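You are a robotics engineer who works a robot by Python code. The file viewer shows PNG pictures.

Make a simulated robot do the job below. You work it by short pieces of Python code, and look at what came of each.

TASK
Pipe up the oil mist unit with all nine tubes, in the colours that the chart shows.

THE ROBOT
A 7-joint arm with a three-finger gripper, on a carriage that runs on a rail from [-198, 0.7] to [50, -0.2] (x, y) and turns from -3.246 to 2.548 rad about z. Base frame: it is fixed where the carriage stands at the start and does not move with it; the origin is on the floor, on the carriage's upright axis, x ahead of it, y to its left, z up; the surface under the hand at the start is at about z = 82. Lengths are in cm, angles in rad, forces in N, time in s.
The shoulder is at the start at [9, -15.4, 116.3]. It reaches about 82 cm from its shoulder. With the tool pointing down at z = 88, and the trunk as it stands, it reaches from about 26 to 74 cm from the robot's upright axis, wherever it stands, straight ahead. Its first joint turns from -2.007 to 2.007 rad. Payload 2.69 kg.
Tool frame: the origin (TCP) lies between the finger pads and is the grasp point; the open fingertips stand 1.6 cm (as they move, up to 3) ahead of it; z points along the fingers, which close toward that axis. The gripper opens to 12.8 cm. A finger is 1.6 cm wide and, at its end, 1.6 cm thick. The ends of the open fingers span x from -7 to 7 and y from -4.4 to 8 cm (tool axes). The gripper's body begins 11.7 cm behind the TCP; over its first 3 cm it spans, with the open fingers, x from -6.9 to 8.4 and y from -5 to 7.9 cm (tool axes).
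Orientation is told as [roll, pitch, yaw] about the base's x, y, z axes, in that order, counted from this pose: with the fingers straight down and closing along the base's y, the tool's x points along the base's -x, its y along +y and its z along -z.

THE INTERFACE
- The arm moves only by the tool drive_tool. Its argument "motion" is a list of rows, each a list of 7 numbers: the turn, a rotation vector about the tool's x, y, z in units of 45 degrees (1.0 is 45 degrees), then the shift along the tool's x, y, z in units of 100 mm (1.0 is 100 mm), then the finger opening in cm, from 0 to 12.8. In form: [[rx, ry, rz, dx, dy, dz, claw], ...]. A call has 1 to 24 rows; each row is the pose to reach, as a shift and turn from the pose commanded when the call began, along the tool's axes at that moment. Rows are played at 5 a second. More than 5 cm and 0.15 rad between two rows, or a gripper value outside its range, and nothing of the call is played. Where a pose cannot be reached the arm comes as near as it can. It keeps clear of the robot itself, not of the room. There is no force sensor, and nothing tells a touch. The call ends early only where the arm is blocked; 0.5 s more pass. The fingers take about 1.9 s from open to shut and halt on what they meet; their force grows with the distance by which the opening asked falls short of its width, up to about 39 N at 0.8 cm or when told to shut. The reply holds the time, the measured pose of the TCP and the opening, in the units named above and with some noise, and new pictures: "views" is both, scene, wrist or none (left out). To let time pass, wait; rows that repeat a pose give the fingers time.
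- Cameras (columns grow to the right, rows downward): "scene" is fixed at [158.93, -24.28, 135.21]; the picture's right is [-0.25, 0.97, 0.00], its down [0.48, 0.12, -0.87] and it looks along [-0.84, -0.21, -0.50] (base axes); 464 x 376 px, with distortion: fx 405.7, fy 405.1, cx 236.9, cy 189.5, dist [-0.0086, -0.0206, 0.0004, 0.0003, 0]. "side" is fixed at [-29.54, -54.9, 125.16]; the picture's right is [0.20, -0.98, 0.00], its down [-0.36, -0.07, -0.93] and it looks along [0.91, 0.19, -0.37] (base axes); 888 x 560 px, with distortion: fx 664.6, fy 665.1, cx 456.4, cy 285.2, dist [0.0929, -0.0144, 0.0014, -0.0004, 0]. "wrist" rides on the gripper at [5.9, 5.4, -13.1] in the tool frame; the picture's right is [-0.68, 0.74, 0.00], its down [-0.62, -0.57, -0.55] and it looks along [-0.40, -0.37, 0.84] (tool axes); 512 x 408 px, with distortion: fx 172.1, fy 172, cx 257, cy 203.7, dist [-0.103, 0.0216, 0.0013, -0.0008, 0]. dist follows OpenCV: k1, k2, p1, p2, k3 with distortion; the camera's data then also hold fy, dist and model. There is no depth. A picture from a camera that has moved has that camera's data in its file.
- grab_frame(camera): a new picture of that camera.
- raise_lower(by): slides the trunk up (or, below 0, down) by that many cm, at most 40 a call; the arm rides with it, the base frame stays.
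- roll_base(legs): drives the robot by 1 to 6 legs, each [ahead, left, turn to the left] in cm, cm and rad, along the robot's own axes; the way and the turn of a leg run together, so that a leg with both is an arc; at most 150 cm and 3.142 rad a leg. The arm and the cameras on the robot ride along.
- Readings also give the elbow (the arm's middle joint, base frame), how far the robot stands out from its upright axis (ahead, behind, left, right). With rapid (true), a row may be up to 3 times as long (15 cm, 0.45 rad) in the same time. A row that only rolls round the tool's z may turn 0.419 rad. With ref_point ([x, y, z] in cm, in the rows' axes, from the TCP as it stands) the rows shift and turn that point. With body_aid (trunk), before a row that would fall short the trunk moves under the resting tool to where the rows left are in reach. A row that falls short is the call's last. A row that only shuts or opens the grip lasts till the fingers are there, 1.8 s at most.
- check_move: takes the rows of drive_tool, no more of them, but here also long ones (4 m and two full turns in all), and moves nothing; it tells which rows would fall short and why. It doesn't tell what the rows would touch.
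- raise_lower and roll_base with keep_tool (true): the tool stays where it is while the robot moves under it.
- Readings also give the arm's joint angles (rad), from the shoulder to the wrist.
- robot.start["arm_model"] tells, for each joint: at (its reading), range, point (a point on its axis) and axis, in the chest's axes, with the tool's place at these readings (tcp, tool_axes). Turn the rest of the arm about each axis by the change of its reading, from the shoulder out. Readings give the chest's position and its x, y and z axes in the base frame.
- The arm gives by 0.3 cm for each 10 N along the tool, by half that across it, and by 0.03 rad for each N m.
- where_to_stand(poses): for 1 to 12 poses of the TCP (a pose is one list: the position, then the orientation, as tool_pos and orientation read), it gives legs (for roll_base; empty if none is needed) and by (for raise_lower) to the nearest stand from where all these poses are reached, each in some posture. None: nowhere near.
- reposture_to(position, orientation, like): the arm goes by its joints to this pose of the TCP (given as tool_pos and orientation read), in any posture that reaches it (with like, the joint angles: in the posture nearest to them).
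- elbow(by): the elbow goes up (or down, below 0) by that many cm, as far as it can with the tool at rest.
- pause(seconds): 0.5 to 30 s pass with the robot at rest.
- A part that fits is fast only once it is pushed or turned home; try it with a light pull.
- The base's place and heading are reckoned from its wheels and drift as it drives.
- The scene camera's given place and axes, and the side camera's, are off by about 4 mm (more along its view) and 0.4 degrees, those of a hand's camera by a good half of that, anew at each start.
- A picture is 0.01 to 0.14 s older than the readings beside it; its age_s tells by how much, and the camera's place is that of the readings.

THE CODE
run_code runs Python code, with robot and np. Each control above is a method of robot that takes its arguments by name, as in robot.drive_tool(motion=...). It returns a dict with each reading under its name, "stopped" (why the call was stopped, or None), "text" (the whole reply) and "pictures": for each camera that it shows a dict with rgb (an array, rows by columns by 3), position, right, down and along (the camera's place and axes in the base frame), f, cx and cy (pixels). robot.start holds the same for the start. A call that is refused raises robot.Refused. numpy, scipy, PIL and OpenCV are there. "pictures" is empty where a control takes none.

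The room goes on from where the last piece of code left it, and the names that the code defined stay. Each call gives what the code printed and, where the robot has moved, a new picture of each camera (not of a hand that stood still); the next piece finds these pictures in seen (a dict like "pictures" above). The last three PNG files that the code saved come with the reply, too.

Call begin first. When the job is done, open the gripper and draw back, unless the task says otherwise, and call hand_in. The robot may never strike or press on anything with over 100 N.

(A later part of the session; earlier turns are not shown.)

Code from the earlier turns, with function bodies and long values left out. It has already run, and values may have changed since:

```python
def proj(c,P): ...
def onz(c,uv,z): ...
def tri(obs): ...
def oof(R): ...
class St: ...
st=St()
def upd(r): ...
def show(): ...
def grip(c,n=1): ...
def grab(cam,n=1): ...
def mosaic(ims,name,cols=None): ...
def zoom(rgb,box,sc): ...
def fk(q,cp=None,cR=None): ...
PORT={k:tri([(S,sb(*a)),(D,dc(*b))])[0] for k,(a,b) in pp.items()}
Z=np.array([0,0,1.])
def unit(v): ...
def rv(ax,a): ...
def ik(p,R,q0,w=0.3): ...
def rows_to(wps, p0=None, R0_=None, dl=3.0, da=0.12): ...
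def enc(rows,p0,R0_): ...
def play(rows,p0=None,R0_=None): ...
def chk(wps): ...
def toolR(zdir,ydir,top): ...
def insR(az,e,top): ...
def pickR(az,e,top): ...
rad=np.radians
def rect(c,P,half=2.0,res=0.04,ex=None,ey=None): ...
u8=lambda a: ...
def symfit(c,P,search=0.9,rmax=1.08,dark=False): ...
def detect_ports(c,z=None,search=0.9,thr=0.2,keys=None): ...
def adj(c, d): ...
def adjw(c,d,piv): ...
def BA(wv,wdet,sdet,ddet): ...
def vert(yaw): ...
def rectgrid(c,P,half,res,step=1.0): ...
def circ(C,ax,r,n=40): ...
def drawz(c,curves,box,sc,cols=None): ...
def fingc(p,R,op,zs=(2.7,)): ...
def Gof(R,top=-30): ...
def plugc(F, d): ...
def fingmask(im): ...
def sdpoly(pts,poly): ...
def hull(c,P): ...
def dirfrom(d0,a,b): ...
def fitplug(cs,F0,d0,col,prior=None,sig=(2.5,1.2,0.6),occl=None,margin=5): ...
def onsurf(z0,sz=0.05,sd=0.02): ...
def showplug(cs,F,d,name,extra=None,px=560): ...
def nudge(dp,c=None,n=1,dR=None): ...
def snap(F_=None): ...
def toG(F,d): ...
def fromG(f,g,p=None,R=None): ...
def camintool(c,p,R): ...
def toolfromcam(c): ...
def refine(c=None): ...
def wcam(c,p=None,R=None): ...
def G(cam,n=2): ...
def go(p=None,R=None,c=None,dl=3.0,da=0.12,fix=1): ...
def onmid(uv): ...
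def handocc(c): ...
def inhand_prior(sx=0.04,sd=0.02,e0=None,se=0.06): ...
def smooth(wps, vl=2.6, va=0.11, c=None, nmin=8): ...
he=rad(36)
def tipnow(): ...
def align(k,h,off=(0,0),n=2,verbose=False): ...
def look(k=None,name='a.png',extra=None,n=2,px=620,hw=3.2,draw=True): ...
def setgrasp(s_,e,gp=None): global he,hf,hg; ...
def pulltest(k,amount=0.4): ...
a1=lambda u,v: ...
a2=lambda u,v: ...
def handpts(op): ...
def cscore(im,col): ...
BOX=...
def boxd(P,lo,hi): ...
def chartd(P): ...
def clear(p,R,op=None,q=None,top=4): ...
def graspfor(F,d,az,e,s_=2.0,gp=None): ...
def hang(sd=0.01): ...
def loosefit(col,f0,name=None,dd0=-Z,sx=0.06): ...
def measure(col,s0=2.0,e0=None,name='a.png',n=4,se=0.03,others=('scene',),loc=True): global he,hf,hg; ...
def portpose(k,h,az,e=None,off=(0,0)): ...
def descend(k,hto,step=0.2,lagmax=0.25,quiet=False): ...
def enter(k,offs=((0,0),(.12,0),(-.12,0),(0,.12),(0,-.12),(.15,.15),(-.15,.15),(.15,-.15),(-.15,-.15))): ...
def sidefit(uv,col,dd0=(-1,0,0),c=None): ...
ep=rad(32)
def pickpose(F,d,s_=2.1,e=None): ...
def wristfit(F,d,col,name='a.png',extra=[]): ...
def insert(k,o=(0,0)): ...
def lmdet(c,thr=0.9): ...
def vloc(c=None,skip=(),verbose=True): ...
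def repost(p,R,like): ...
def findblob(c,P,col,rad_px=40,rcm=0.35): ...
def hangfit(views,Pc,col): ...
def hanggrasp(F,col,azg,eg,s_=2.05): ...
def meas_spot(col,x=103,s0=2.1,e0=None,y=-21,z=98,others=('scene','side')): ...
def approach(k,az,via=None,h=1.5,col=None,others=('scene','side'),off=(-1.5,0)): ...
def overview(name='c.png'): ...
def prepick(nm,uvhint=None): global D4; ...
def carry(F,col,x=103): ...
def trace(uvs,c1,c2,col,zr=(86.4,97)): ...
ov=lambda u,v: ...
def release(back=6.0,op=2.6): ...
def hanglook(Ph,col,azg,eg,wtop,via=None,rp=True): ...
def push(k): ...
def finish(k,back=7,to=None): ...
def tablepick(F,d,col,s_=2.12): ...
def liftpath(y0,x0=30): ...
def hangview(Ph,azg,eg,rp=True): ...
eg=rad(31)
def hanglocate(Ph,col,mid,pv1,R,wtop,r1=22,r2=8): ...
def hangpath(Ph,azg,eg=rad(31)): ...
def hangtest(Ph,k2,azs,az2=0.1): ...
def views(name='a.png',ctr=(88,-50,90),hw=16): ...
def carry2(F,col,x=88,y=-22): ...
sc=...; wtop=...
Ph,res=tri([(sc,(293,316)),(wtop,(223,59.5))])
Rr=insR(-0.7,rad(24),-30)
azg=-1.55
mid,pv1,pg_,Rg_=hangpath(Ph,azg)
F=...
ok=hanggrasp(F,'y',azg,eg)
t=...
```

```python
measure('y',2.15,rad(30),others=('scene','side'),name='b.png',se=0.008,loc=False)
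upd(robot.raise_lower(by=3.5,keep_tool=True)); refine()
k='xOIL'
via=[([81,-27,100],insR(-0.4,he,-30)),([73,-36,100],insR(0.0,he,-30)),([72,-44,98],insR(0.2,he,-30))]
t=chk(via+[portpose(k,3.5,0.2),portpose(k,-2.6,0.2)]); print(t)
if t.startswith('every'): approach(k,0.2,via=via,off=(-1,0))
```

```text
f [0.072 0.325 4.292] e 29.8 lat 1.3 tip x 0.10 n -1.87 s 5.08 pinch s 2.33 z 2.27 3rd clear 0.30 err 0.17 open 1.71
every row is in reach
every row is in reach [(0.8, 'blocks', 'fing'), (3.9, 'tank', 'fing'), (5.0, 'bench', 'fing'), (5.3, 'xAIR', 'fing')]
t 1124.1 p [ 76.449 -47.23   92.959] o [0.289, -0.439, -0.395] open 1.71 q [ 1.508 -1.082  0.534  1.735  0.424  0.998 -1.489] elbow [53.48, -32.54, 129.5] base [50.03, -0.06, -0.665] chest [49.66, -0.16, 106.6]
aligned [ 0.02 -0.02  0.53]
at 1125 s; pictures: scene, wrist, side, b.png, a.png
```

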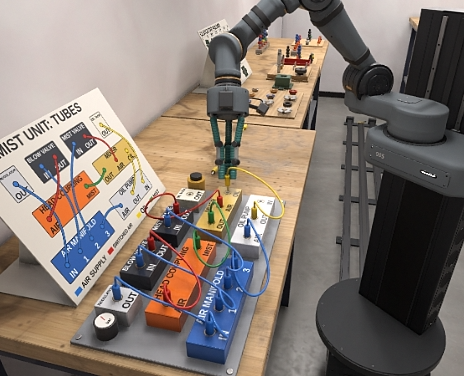

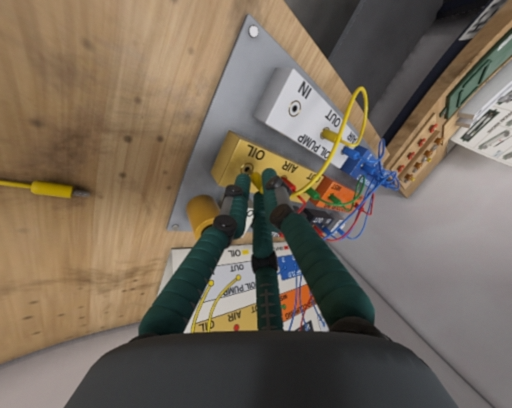

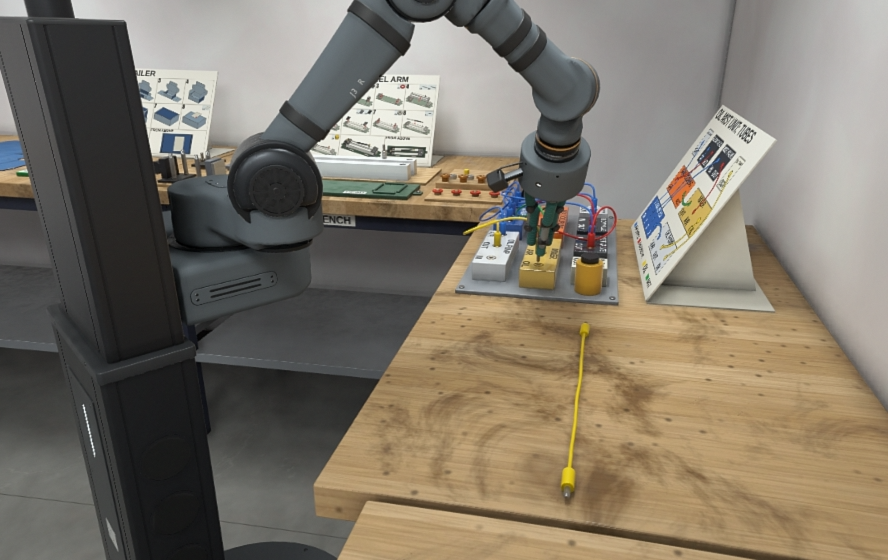

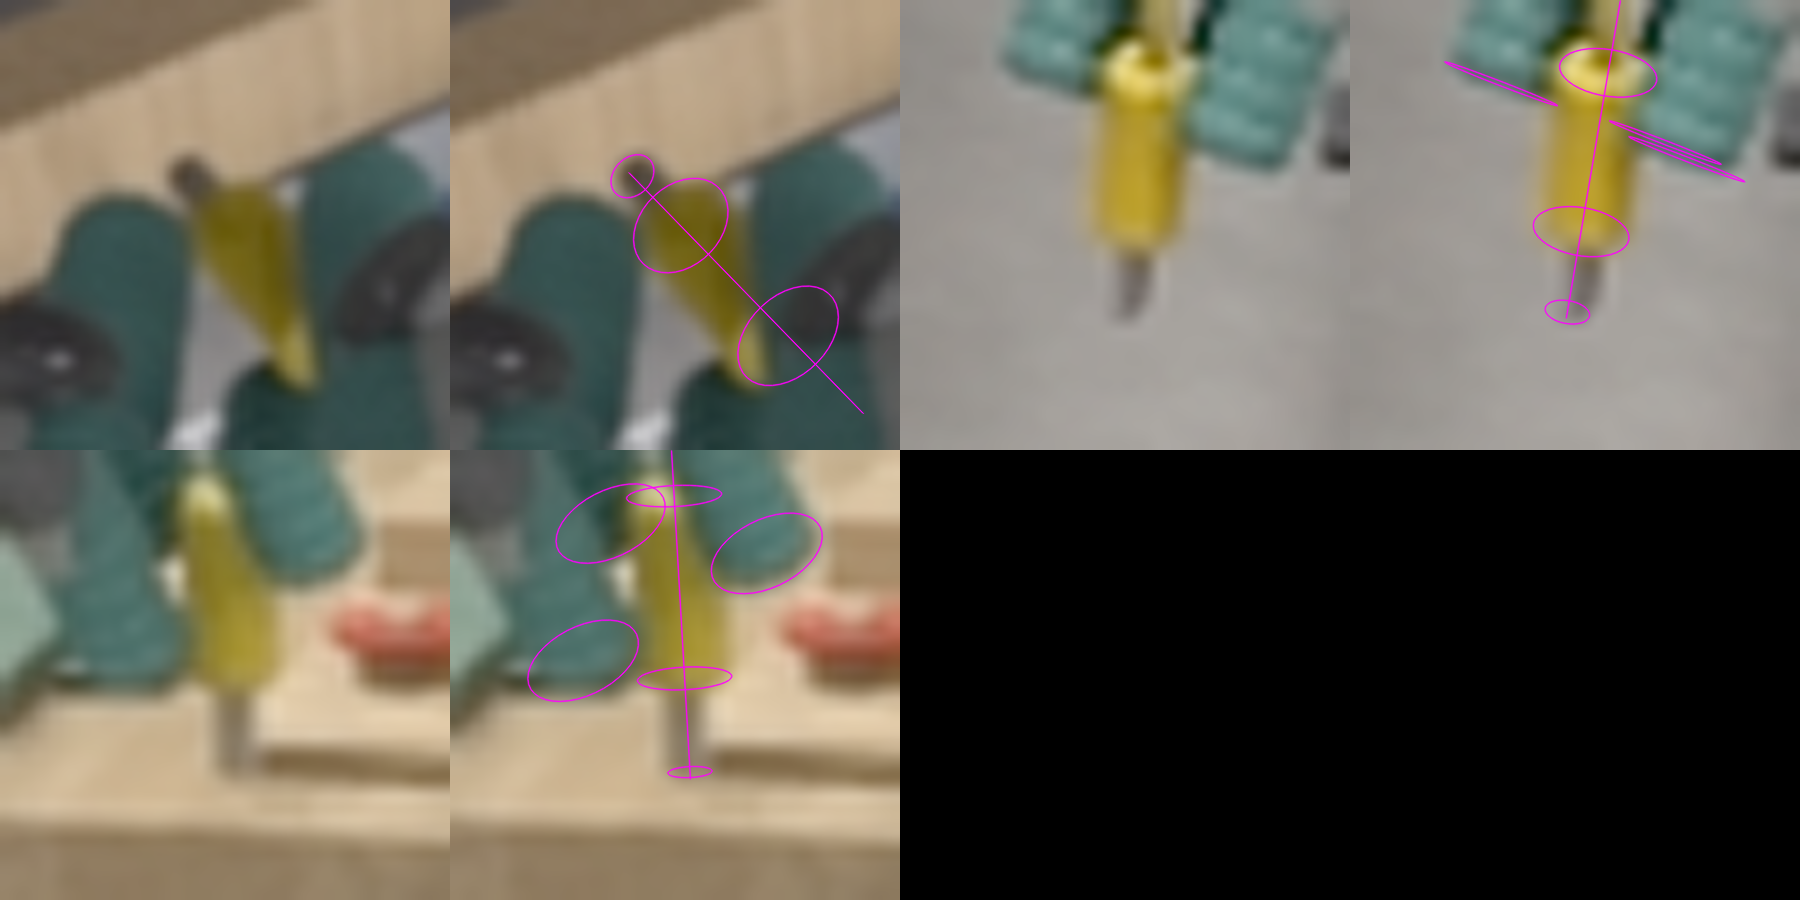

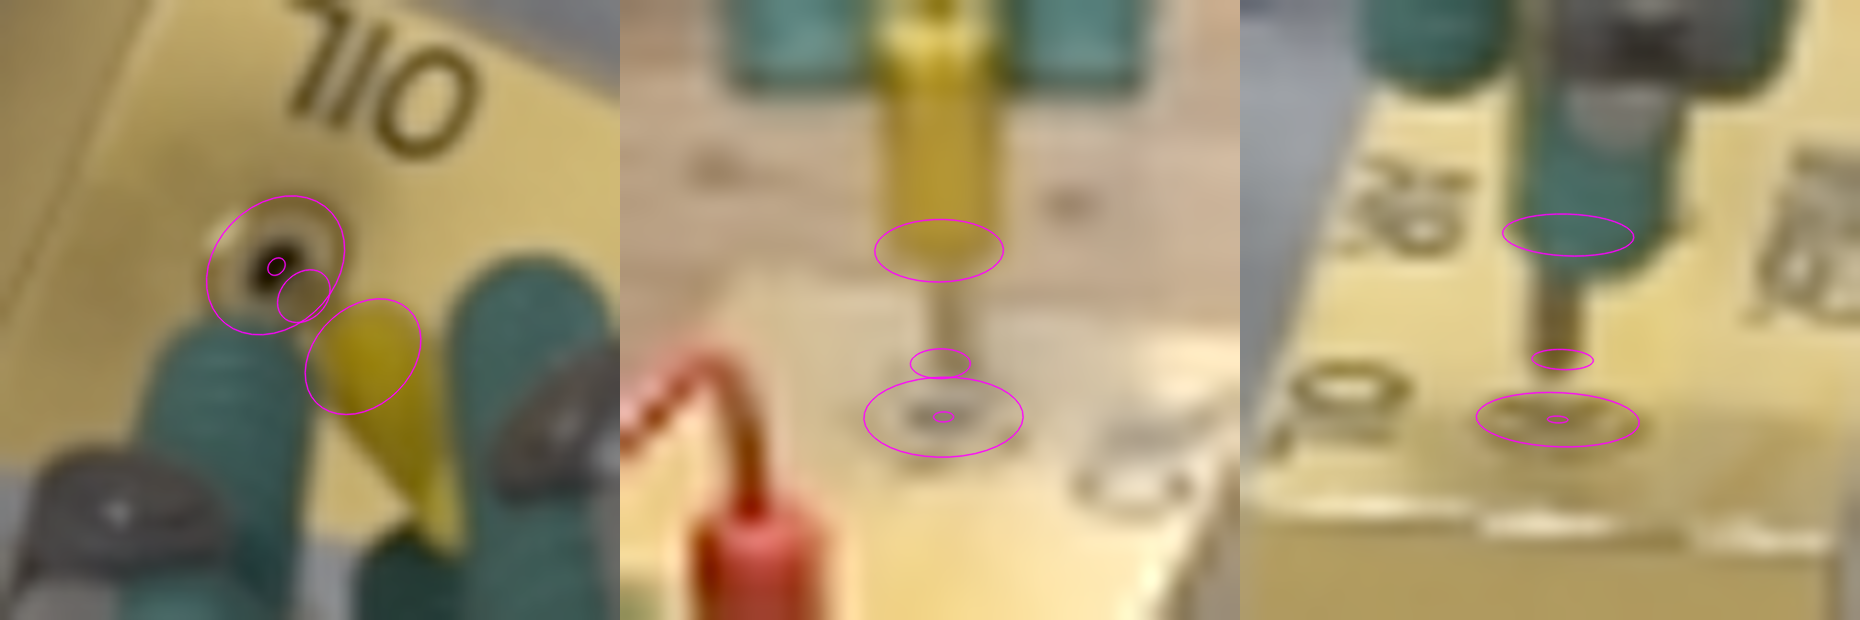

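```python
ok=insert(k,(0.03,-0.03)); print(ok,st.depth,st.lag)
if ok and st.depth<-1.28: sc,wtop=finish(k,to=[72,-44,105]); show()
```

```text
aligned [-0.07 -0.04  0.34]
tip/lag 0.26/0.09 0.09/0.09 -0.11/0.07 -0.22/0.13 -0.35/0.19 -0.42/0.29 -0.43/0.32 xy [ 0.01 -0.1 ] open 1.71
tip/lag -0.73/0.22 -0.85/0.30 -0.93/0.42 -1.02/0.53 -1.00/0.75 -1.35/0.60 -1.51/0.64 -1.51/0.84 -1.44/1.11 xy [ 0.06 -0.08] open 1.71
True -1.4373737624700453 1.112626237529955
pull: pushed -1.44 eased -1.46 pulled -1.49 (cmd -1.04)
t 1142.0 p [ 71.993 -43.913 105.038] o [0.238, -0.391, -0.97] open 2.59 q [ 1.478 -1.162  0.     1.944  0.07   0.976 -0.494] elbow [47.87, -20.01, 135.52] base [50.03, -0.06, -0.665] chest [49.83, -0.26, 106.83]
at 1142 s; pictures: scene, wrist, side, a.png, b.png, c.png
```

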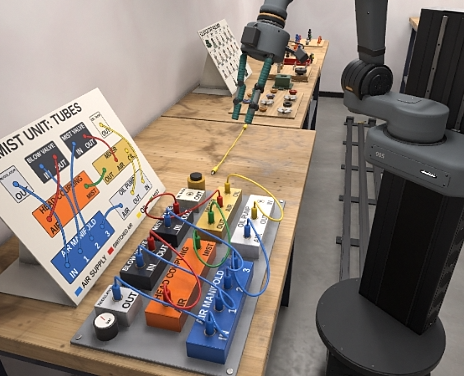

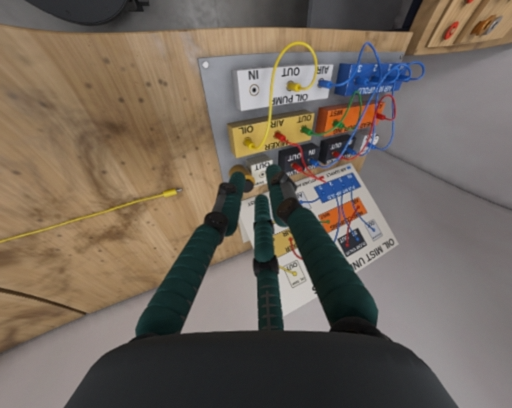

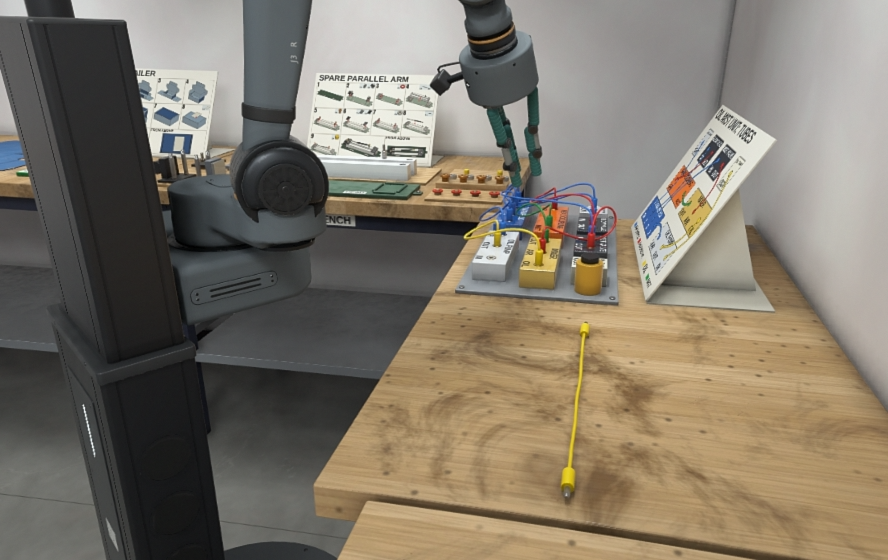

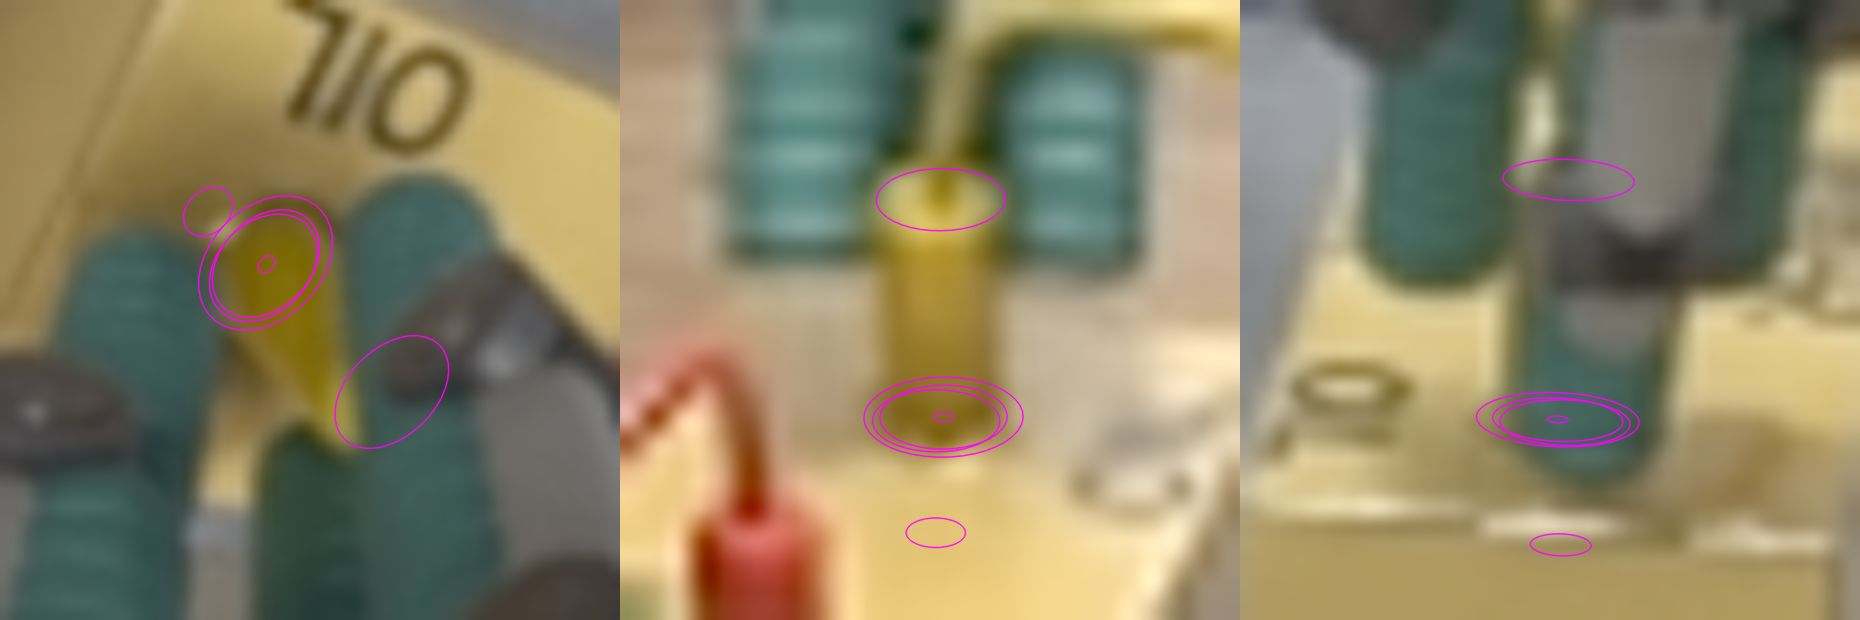

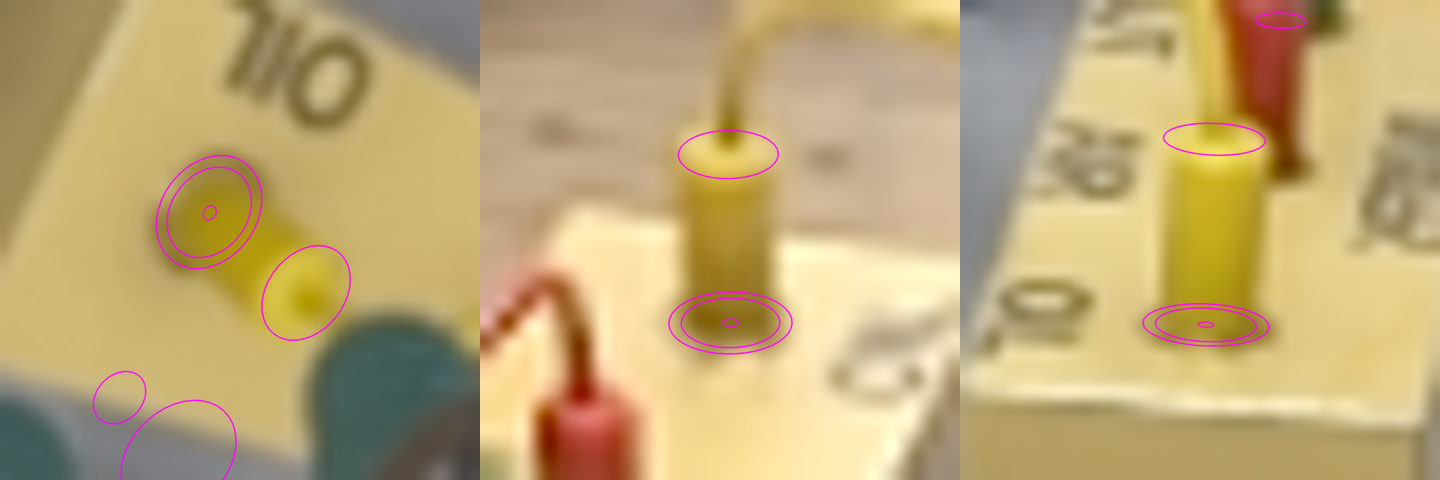

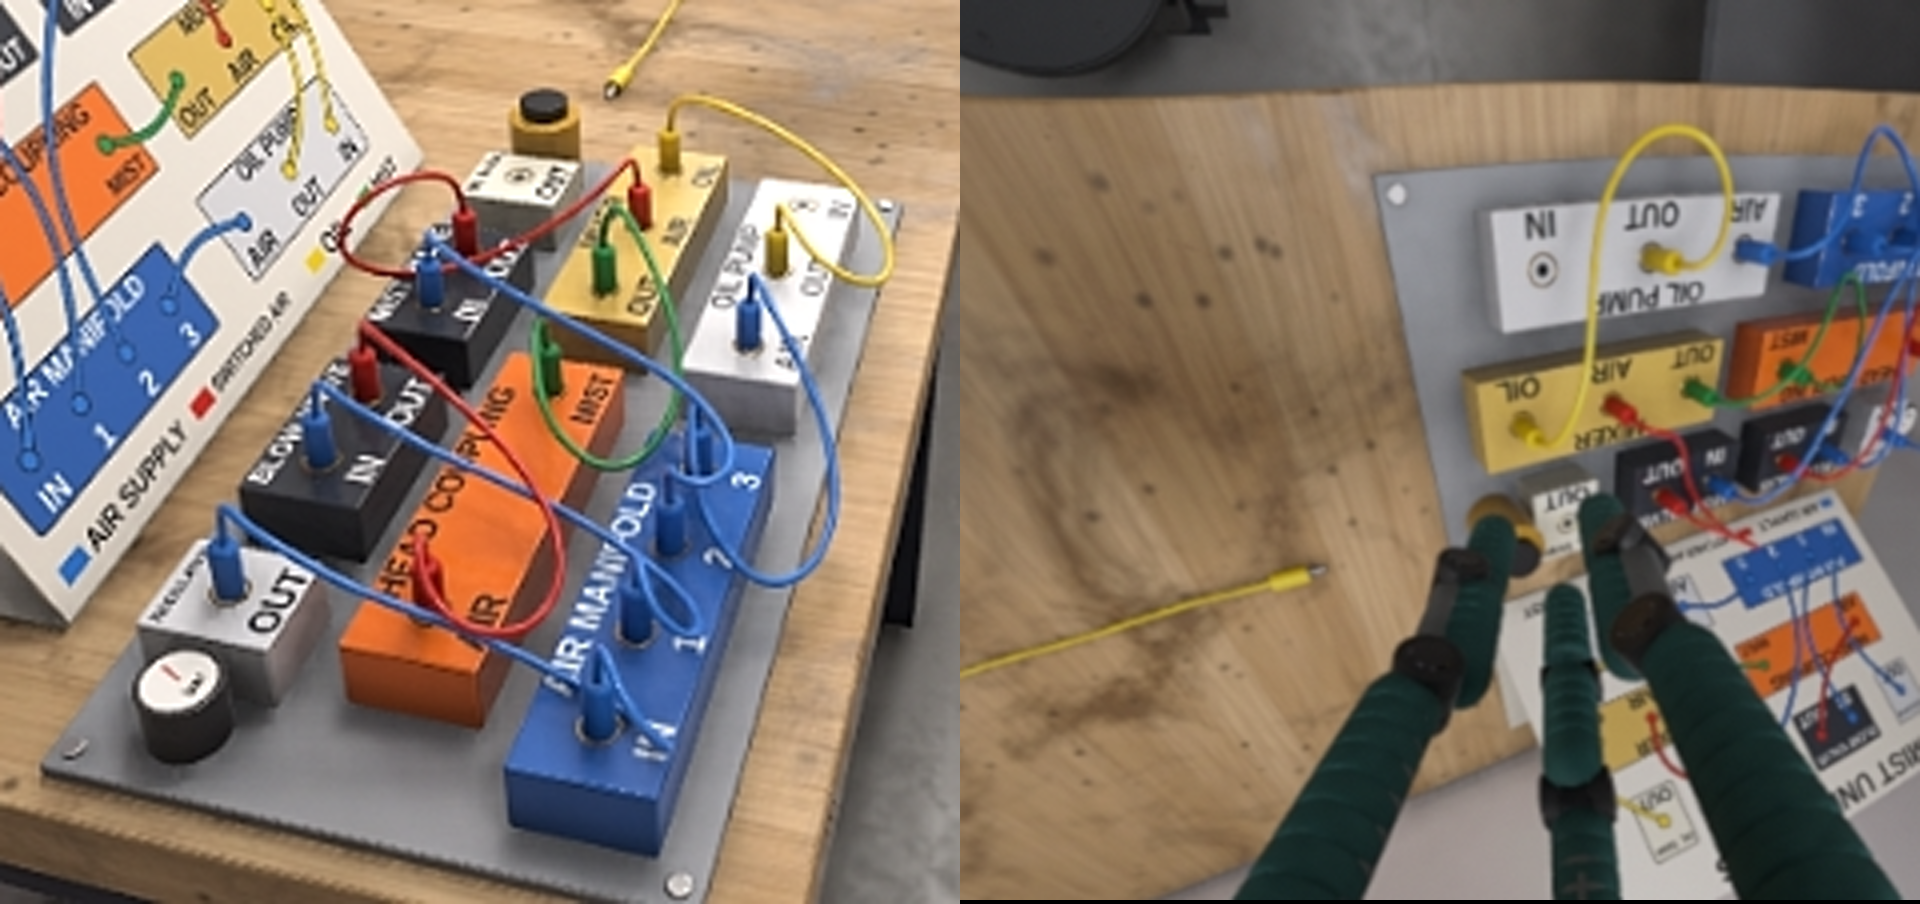

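```python
sd=G('side',3); sc=G('scene',3)
TC=np.array([75.5,-55.45]); 
def tankc(c=TC,zb=88.6,zt=90.0,rb=2.2,rc=1.45): return [circ(np.r_[c,82.5],Z,rb),circ(np.r_[c,zb],Z,rb),circ(np.r_[c,zb],Z,rc),circ(np.r_[c,zt],Z,rc)]
ims=[]
for c in (sd,sc,wtop):
    uv=proj(c,[np.r_[TC,87]])[0]; h=int(6.5*c['f']/((np.r_[TC,87]-c['position'])@c['along'])); ims.append(drawz(c,tankc()+[circ(PORT['tOUT'],Z,.8)],(uv[0]-h,uv[1]-h,uv[0]+h,uv[1]+h),310/h))
mosaic(ims,'a.png')
def cyld(P,c,r,zt): 
    a=np.linalg.norm(P[:,:2]-c,axis=1)-r; b=P[:,2]-zt
    return np.where((a>0)&(b>0),np.hypot(a,b),np.maximum(a,b))
def tankclear(p,R,op=1.7):
    H=handpts(op); P=p+H[:,:3]@R.T; return round(float((np.minimum(cyld(P,TC,2.2,88.6),cyld(P,TC,1.45,90))-H[:,3]).min()),2)
setgrasp(2.1,rad(30),np.array([0,-.83,2.42]))
for az in (-1.0,-0.8,-0.6,-0.4,-0.2,0,0.2,0.4,0.55,0.7,0.85):
    p_,R_=portpose('tOUT',-1.45,az); print(az,tankclear(p_,R_),tankclear(p_+Z*0.6,R_,2.6),tankclear(p_+Z*0.6-R_[:,2]*3,R_,2.6),clear(p_,R_,op=1.7,top=5))
```

```text
-1.0 1.19 1.49 1.95 [(0.2, 'blocks', 'fing'), (0.4, 'tank', 'fing'), (3.2, 'xOIL', 'fing'), (4.4, 'bench', 'fing'), (5.6, 'xAIR', 'fing')]
-0.8 1.03 1.24 1.76 [(-0.0, 'tank', 'fing'), (0.2, 'blocks', 'fing'), (3.7, 'xOIL', 'fing'), (4.4, 'bench', 'fing'), (5.6, 'xAIR', 'fing')]
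-0.6 0.28 0.51 1.1 [(-0.7, 'tank', 'fing'), (0.2, 'blocks', 'fing'), (4.4, 'bench', 'fing'), (4.4, 'xOIL', 'fing'), (5.7, 'xAIR', 'fing')]
-0.4 -0.22 -0.21 0.33 [(-1.5, 'tank', 'fing'), (0.2, 'blocks', 'fing'), (4.4, 'bench', 'fing'), (5.2, 'xOIL', 'fing'), (6.0, 'xAIR', 'fing')]
-0.2 -0.76 -1.04 -0.27 [(-1.7, 'tank', 'fing'), (0.2, 'blocks', 'fing'), (4.4, 'bench', 'fing'), (5.4, 'xOIL', 'fing'), (6.3, 'xAIR', 'fing')]
0 -1.07 -1.29 -0.48 [(-1.7, 'tank', 'fing'), (0.2, 'blocks', 'fing'), (4.4, 'bench', 'fing'), (5.5, 'xOIL', 'fing'), (6.5, 'xAIR', 'fing')]
0.2 -0.76 -1.04 -0.27 [(-1.7, 'tank', 'fing'), (0.2, 'blocks', 'fing'), (4.4, 'bench', 'fing'), (5.6, 'xOIL', 'fing'), (6.7, 'xAIR', 'fing')]
0.4 -0.22 -0.2 0.33 [(-1.5, 'tank', 'fing'), (0.2, 'blocks', 'fing'), (4.4, 'bench', 'fing'), (5.9, 'xOIL', 'fing'), (6.7, 'vOUT', 'fing')]
0.55 0.12 0.37 0.9 [(-0.9, 'tank', 'fing'), (0.2, 'blocks', 'fing'), (4.4, 'bench', 'fing'), (6.2, 'xOIL', 'fing'), (6.5, 'vOUT', 'fing')]
0.7 0.65 0.86 1.46 [(-0.4, 'tank', 'fing'), (0.2, 'blocks', 'fing'), (4.4, 'bench', 'fing'), (6.3, 'vOUT', 'fing'), (6.3, 'xOIL', 'fing')]
0.85 1.24 1.41 1.92 [(0.2, 'blocks', 'fing'), (0.2, 'tank', 'fing'), (4.4, 'bench', 'fing'), (6.1, 'vOUT', 'fing'), (6.4, 'xOIL', 'fing')]
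at 1142 s; pictures: a.png
```

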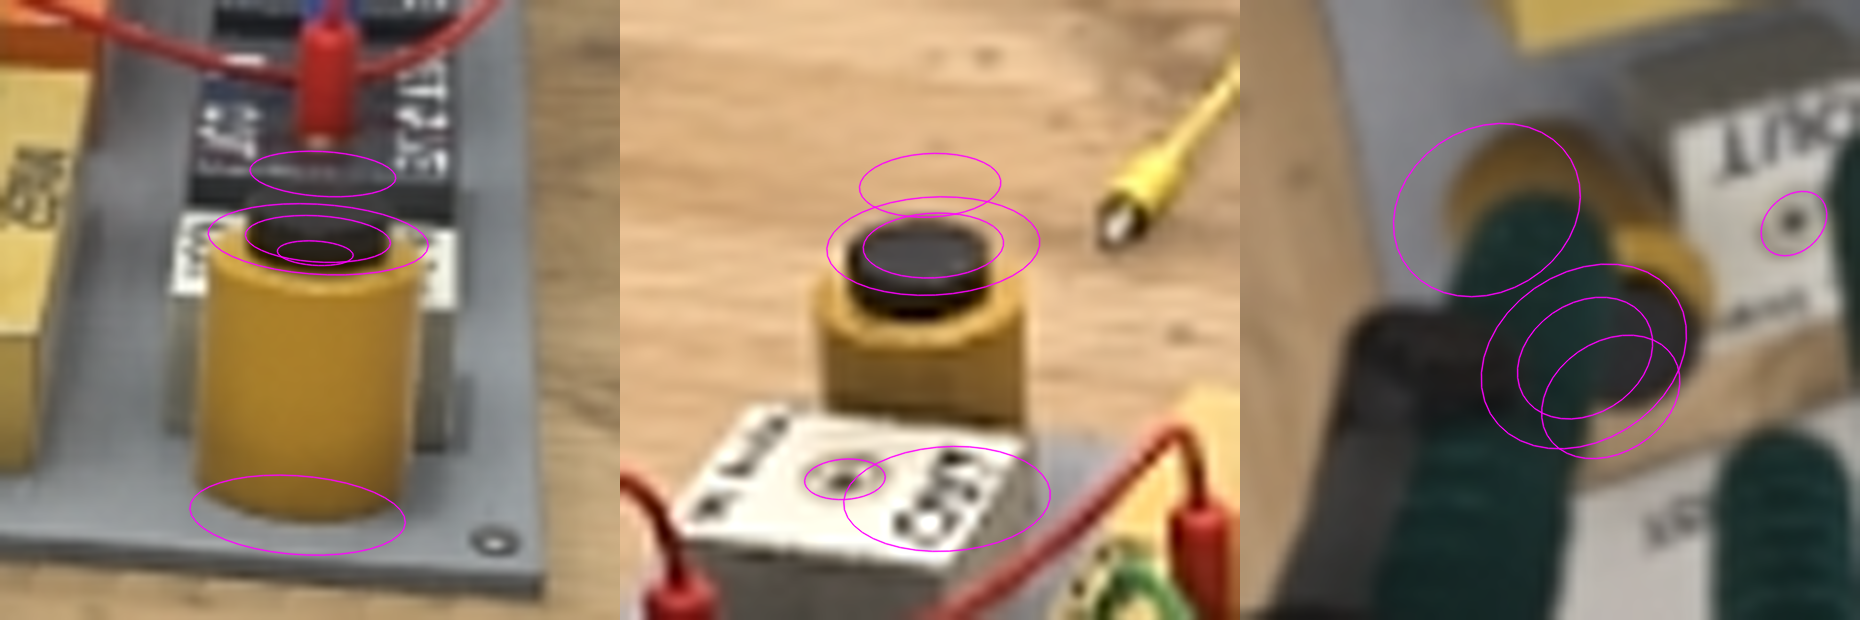

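```python
TC=np.array([76.4,-55.5]); BOX['tank']=([74.1,-57.8,82],[78.7,-53.2,88.9])
def tankclear(p,R,op=1.7):
    H=handpts(op); P=p+H[:,:3]@R.T; return round(float((np.minimum(cyld(P,TC,2.25,88.0),cyld(P,TC,1.5,89))-H[:,3]).min()),2)
D4=G('side',3); sc=G('scene',3)
P0=onz(D4,(585,329),82.74)[0]; print(P0)
F,d,er=fitplug([D4,sc,wtop],P0+[1.2,0,0],unit(np.array([1,-0.08,0])),'y',onsurf(82.74,0.01,0.01)); print(F,d,er); showplug([D4,sc,wtop],F,d,'a.png',px=480)
d=unit(d*[1,1,0]); pg,R=pickpose(F,d); setgrasp(2.12,ep)
for az in (-1.8,-2.2,-2.6,-3.0):
    p_,R_=portpose('tOUT',-1.45,az); print(az,tankclear(p_,R_),tankclear(p_+Z*0.6,R_,2.6),clear(p_,R_,op=1.7,top=5))
    pin=[([68,-48,104],insR(-1.4,rad(8),-30)),([60,-52,99],pickR(0,rad(75),-30)),(pg-d*6+Z*3,R),(pg,R)]
    pout=[(pg+Z*4,R),([62,-55,94],pickR(0,rad(60),-30)),([68,-54,98],insR(-2.9,rad(10),-30)),([74,-54,99],insR(az,rad(32),-30)),portpose('tOUT',4,az),portpose('tOUT',-2.6,az)]
    print(chk(pin+pout)[:260])
```

```text
[ 61.251 -55.46   82.74 ]
[ 62.244 -55.384  82.711] [ 0.999 -0.048 -0.001] 0.11982146692605271
-1.8 0.66 0.79 [(0.2, 'blocks', 'fing'), (0.4, 'tank', 'fing'), (3.2, 'xAIR', 'fing'), (4.1, 'xOIL', 'fing'), (4.4, 'bench', 'fing')]
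every row is in reach
-2.2 1.02 1.07 [(0.2, 'blocks', 'fing'), (0.7, 'tank', 'fing'), (3.3, 'xAIR', 'fing'), (4.4, 'bench', 'fing'), (4.9, 'vOUT', 'fing')]
every row is in reach
-2.6 1.53 1.59 [(0.2, 'blocks', 'fing'), (1.2, 'tank', 'fing'), (3.6, 'vOUT', 'fing'), (4.4, 'bench', 'fing'), (4.5, 'xAIR', 'fing')]
every row is in reach
-3.0 2.09 2.22 [(0.2, 'blocks', 'fing'), (1.8, 'tank', 'fing'), (2.5, 'vOUT', 'fing'), (4.4, 'bench', 'fing'), (5.5, 'xAIR', 'fing')]
every row is in reach
at 1142 s; pictures: scene, wrist, side, a.png
```

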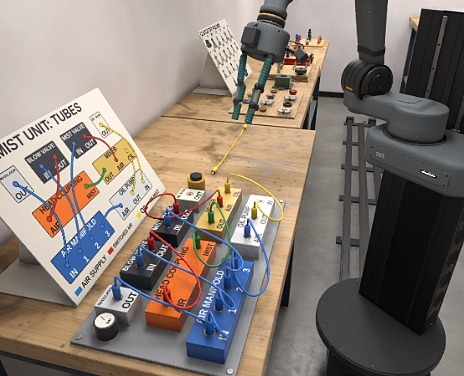

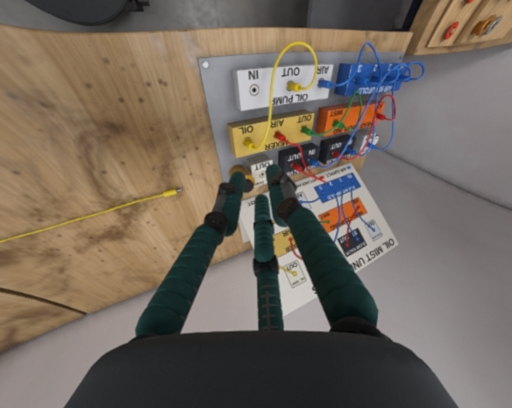

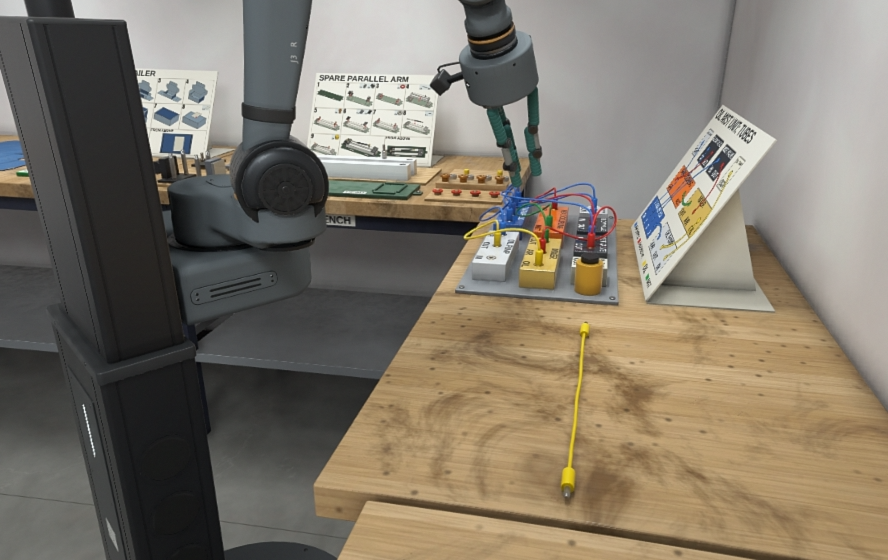

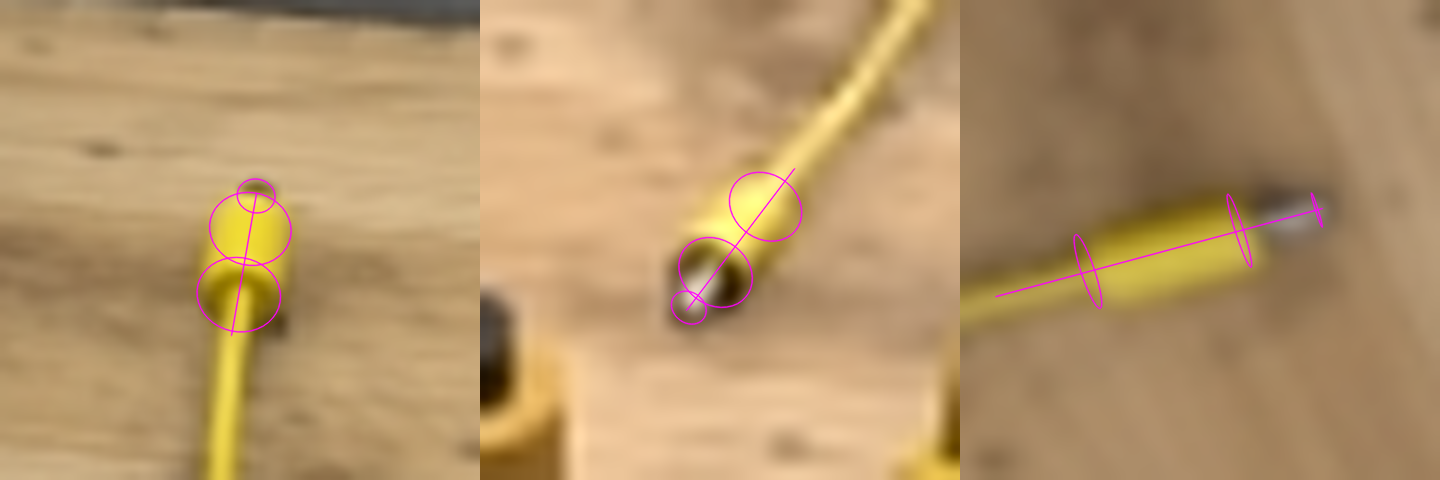

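```python
grip(2.4,1); smooth(pin[:2]); show(); smooth(pin[2:3]); show()
F2,d2=wristfit(F,d,'y',extra=[D4]); print(chk([(pg,R)]),clear(pg,R))
```

```text
t 1151.3 p [ 59.817 -52.01   99.054] o [-0.131, 0.223, 2.604] open 2.36 q [ 1.295 -0.518  0.284  1.749 -0.07   1.29   1.733] elbow [49.93, -30.15, 133.22] base [50.03, -0.06, -0.665] chest [49.87, -0.14, 106.72]
t 1154.4 p [ 52.551 -55.014  87.655] o [-0.674, 0.82, 2.266] open 2.36 q [ 1.651 -0.377  0.96   1.606  0.562  1.504  0.661] elbow [34.56, -39.4, 120.16] base [50.03, -0.06, -0.665] chest [49.87, -0.13, 106.71]
wrist [ 61.978 -55.637  82.719] [ 0.999 -0.04  -0.001] 0.07
every row is in reach [(-0.0, 'bench', 'fing'), (4.1, 'frame', 'fing'), (11.9, 'tank', 'fing'), (12.3, 'chart', 'fing')]
at 1154 s; pictures: scene, wrist, side, a.png
```

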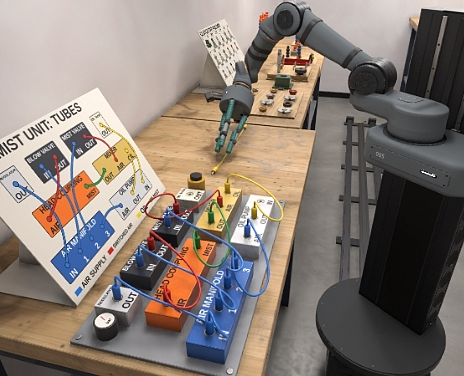

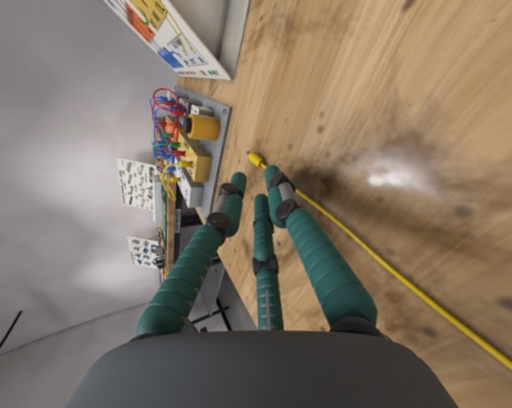

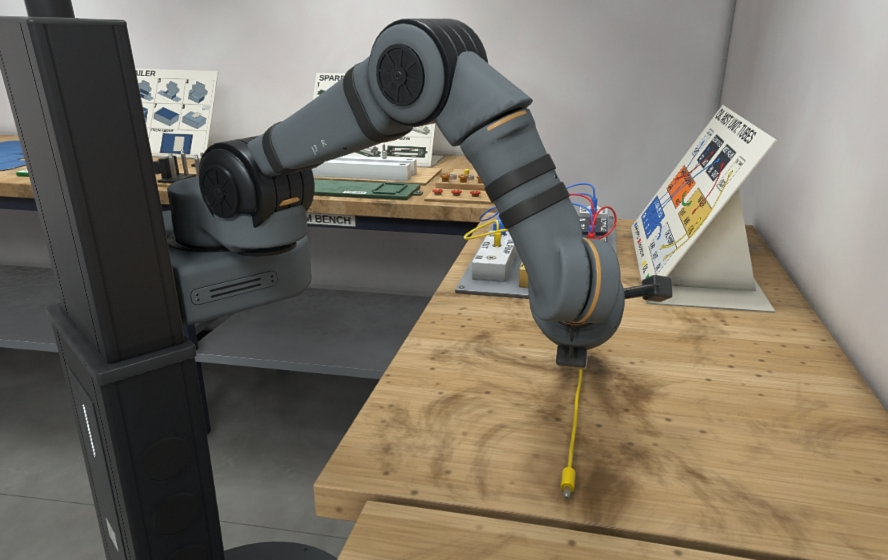

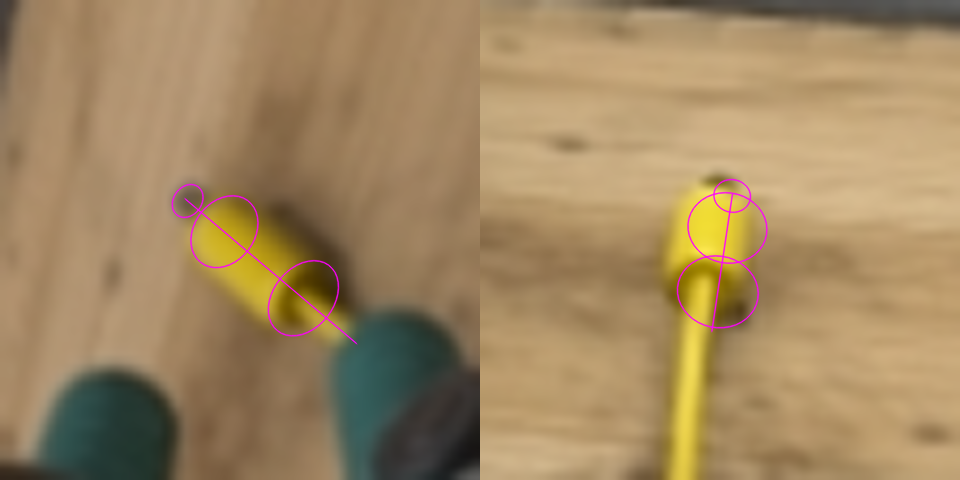

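```python
Fm=(F+F2)/2; dm=unit((d+d2)*[1,1,0]); pg,R=pickpose(Fm,dm,2.12)
smooth([(pg+Z*2.0-dm*1.5,R),(pg+Z*0.7-dm*0.7,R)],vl=1.5); go(pg+Z*0.7-dm*0.7,R)
sc=G('scene',4); uv=proj(sc,[Fm-dm*2+Z])[0]; box=(uv[0]-22,uv[1]-22,uv[0]+22,uv[1]+22)
F3,d3=wristfit(Fm,dm,'y',extra=[sc])
mosaic([drawz(sc,[],box,16),drawz(sc,plugc(F3,d3)+fingc(st.p,st.R,st.open,(2.8,)),box,16)],'b.png')
```

```text
wrist [ 62.29  -55.444  82.72 ] [1.    0.003 0.   ] 0.08
at 1158 s; pictures: scene, wrist, side, a.png, b.png
```

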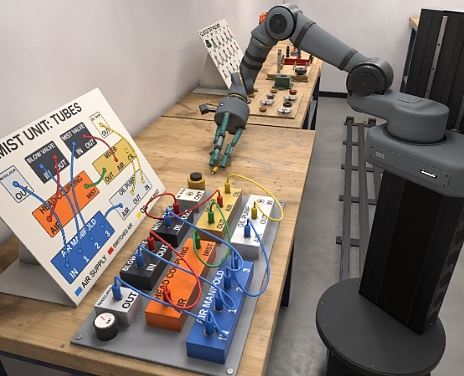

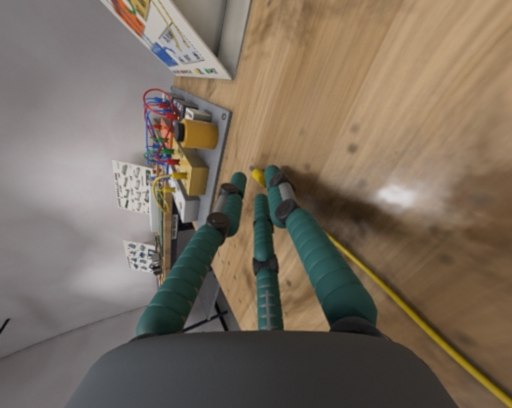

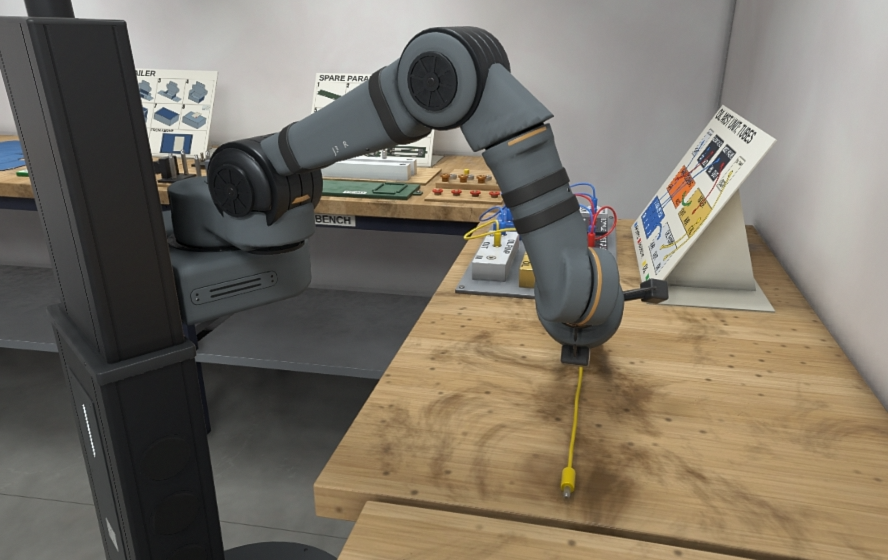

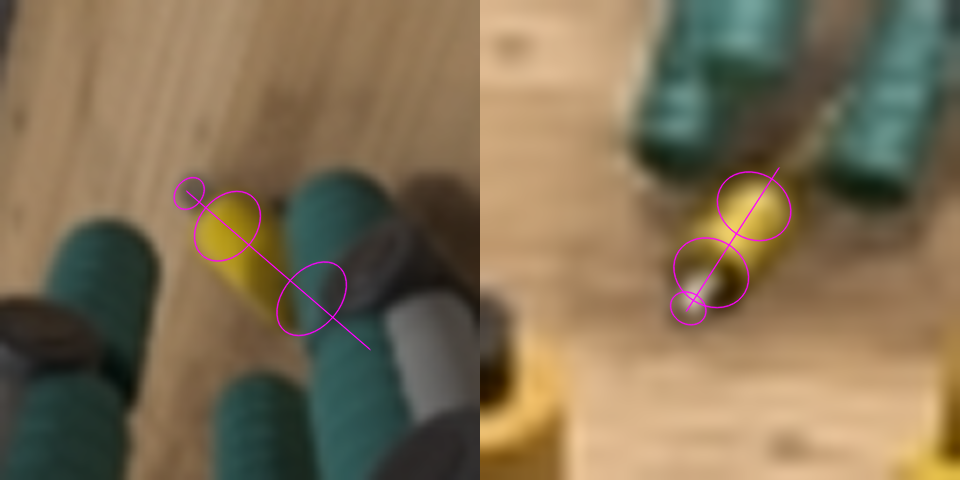

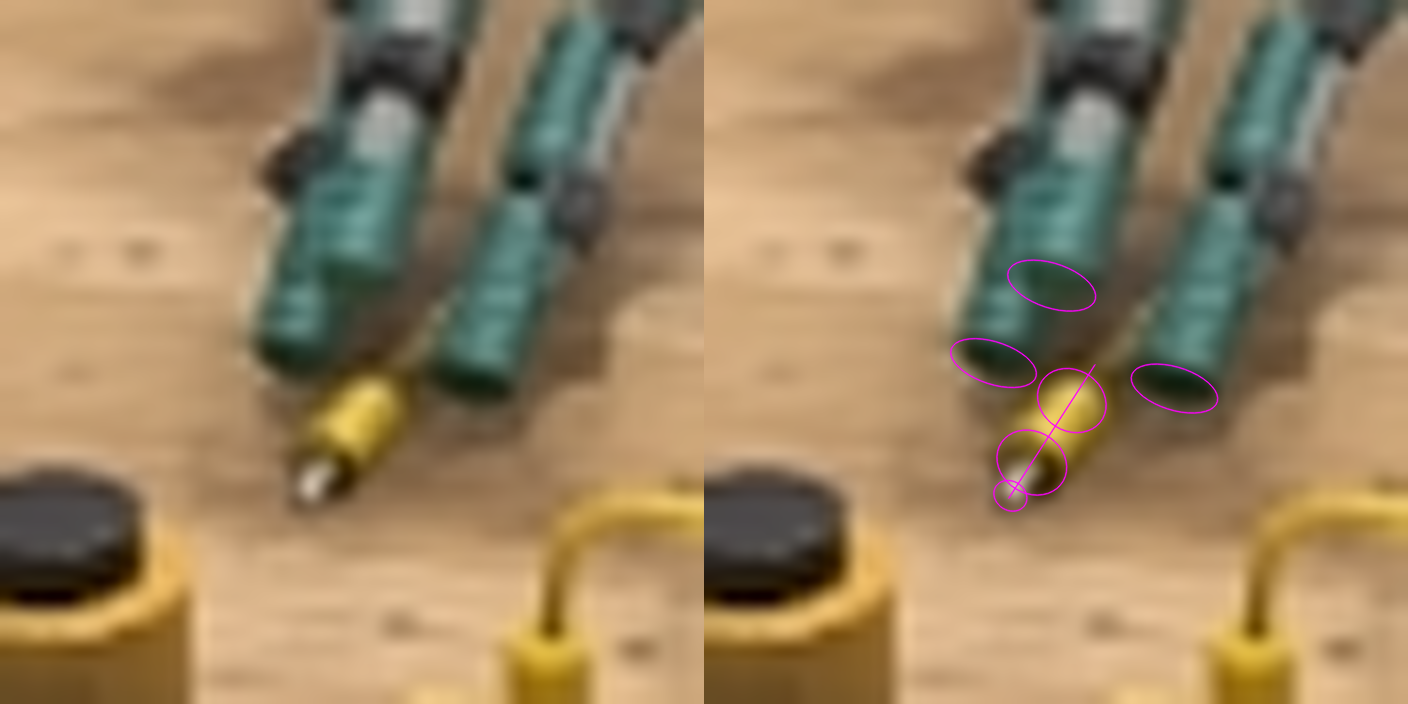

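```python
Fm=np.array([62.27,-55.42,82.72]); pg,R=pickpose(Fm,dm,2.12)
go(pg+Z*0.6,R,dl=0.5,fix=1); refine()
nudge((pg-Z*0.25-st.p),n=2); refine(); print('down',(st.p-pg).round(2))
grip(1.9,1); grip(1.3,2); grip(0,1); print('open',st.open)
if 1.5<st.open<1.9:
    nudge([0,0,3.5],n=5); refine(); setgrasp(2.12,ep); a=snap(); mosaic(a[2:],'a.png'); print(st.open)
    pout=[([62,-55,93],pickR(0,rad(60),-30)),([66,-54,96],insR(-2.9,rad(10),-30)),([70,-54,97],insR(-2.2,rad(32),-30))]
    t=chk(pout+[portpose('tOUT',5,-2.6),portpose('tOUT',-2.6,-2.6)]); print(t)
    if t.startswith('every') and smooth(pout):
        upd(robot.pause(seconds=1)); measure('y',2.1,ep,others=('scene','side'),name='b.png'); show()
```

```text
down [-0.12  0.06  0.15]
open 1.71
1.71
every row is in reach
 vloc ['tOUT'] 5 [-0.01  0.03 -0.1 ] [-0.1  0.4  3.6] rms 1.06
f [0.06  0.295 4.505] e 33.5 lat 1.4 tip x 0.09 n -2.11 s 5.18 pinch s 2.04 z 2.80 3rd clear 0.30 err 0.21 open 1.66
t 1171.7 p [ 69.956 -53.923  97.036] o [0.305, -0.474, -2.792] open 1.66 q [ 0.869 -0.778  0.309  1.946 -1.005  1.096  2.11 ] elbow [63.79, -28.01, 132.96] base [50.03, -0.06, -0.665] chest [49.76, -0.23, 106.61]
at 1172 s; pictures: scene, wrist, side, a.png, b.png
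```

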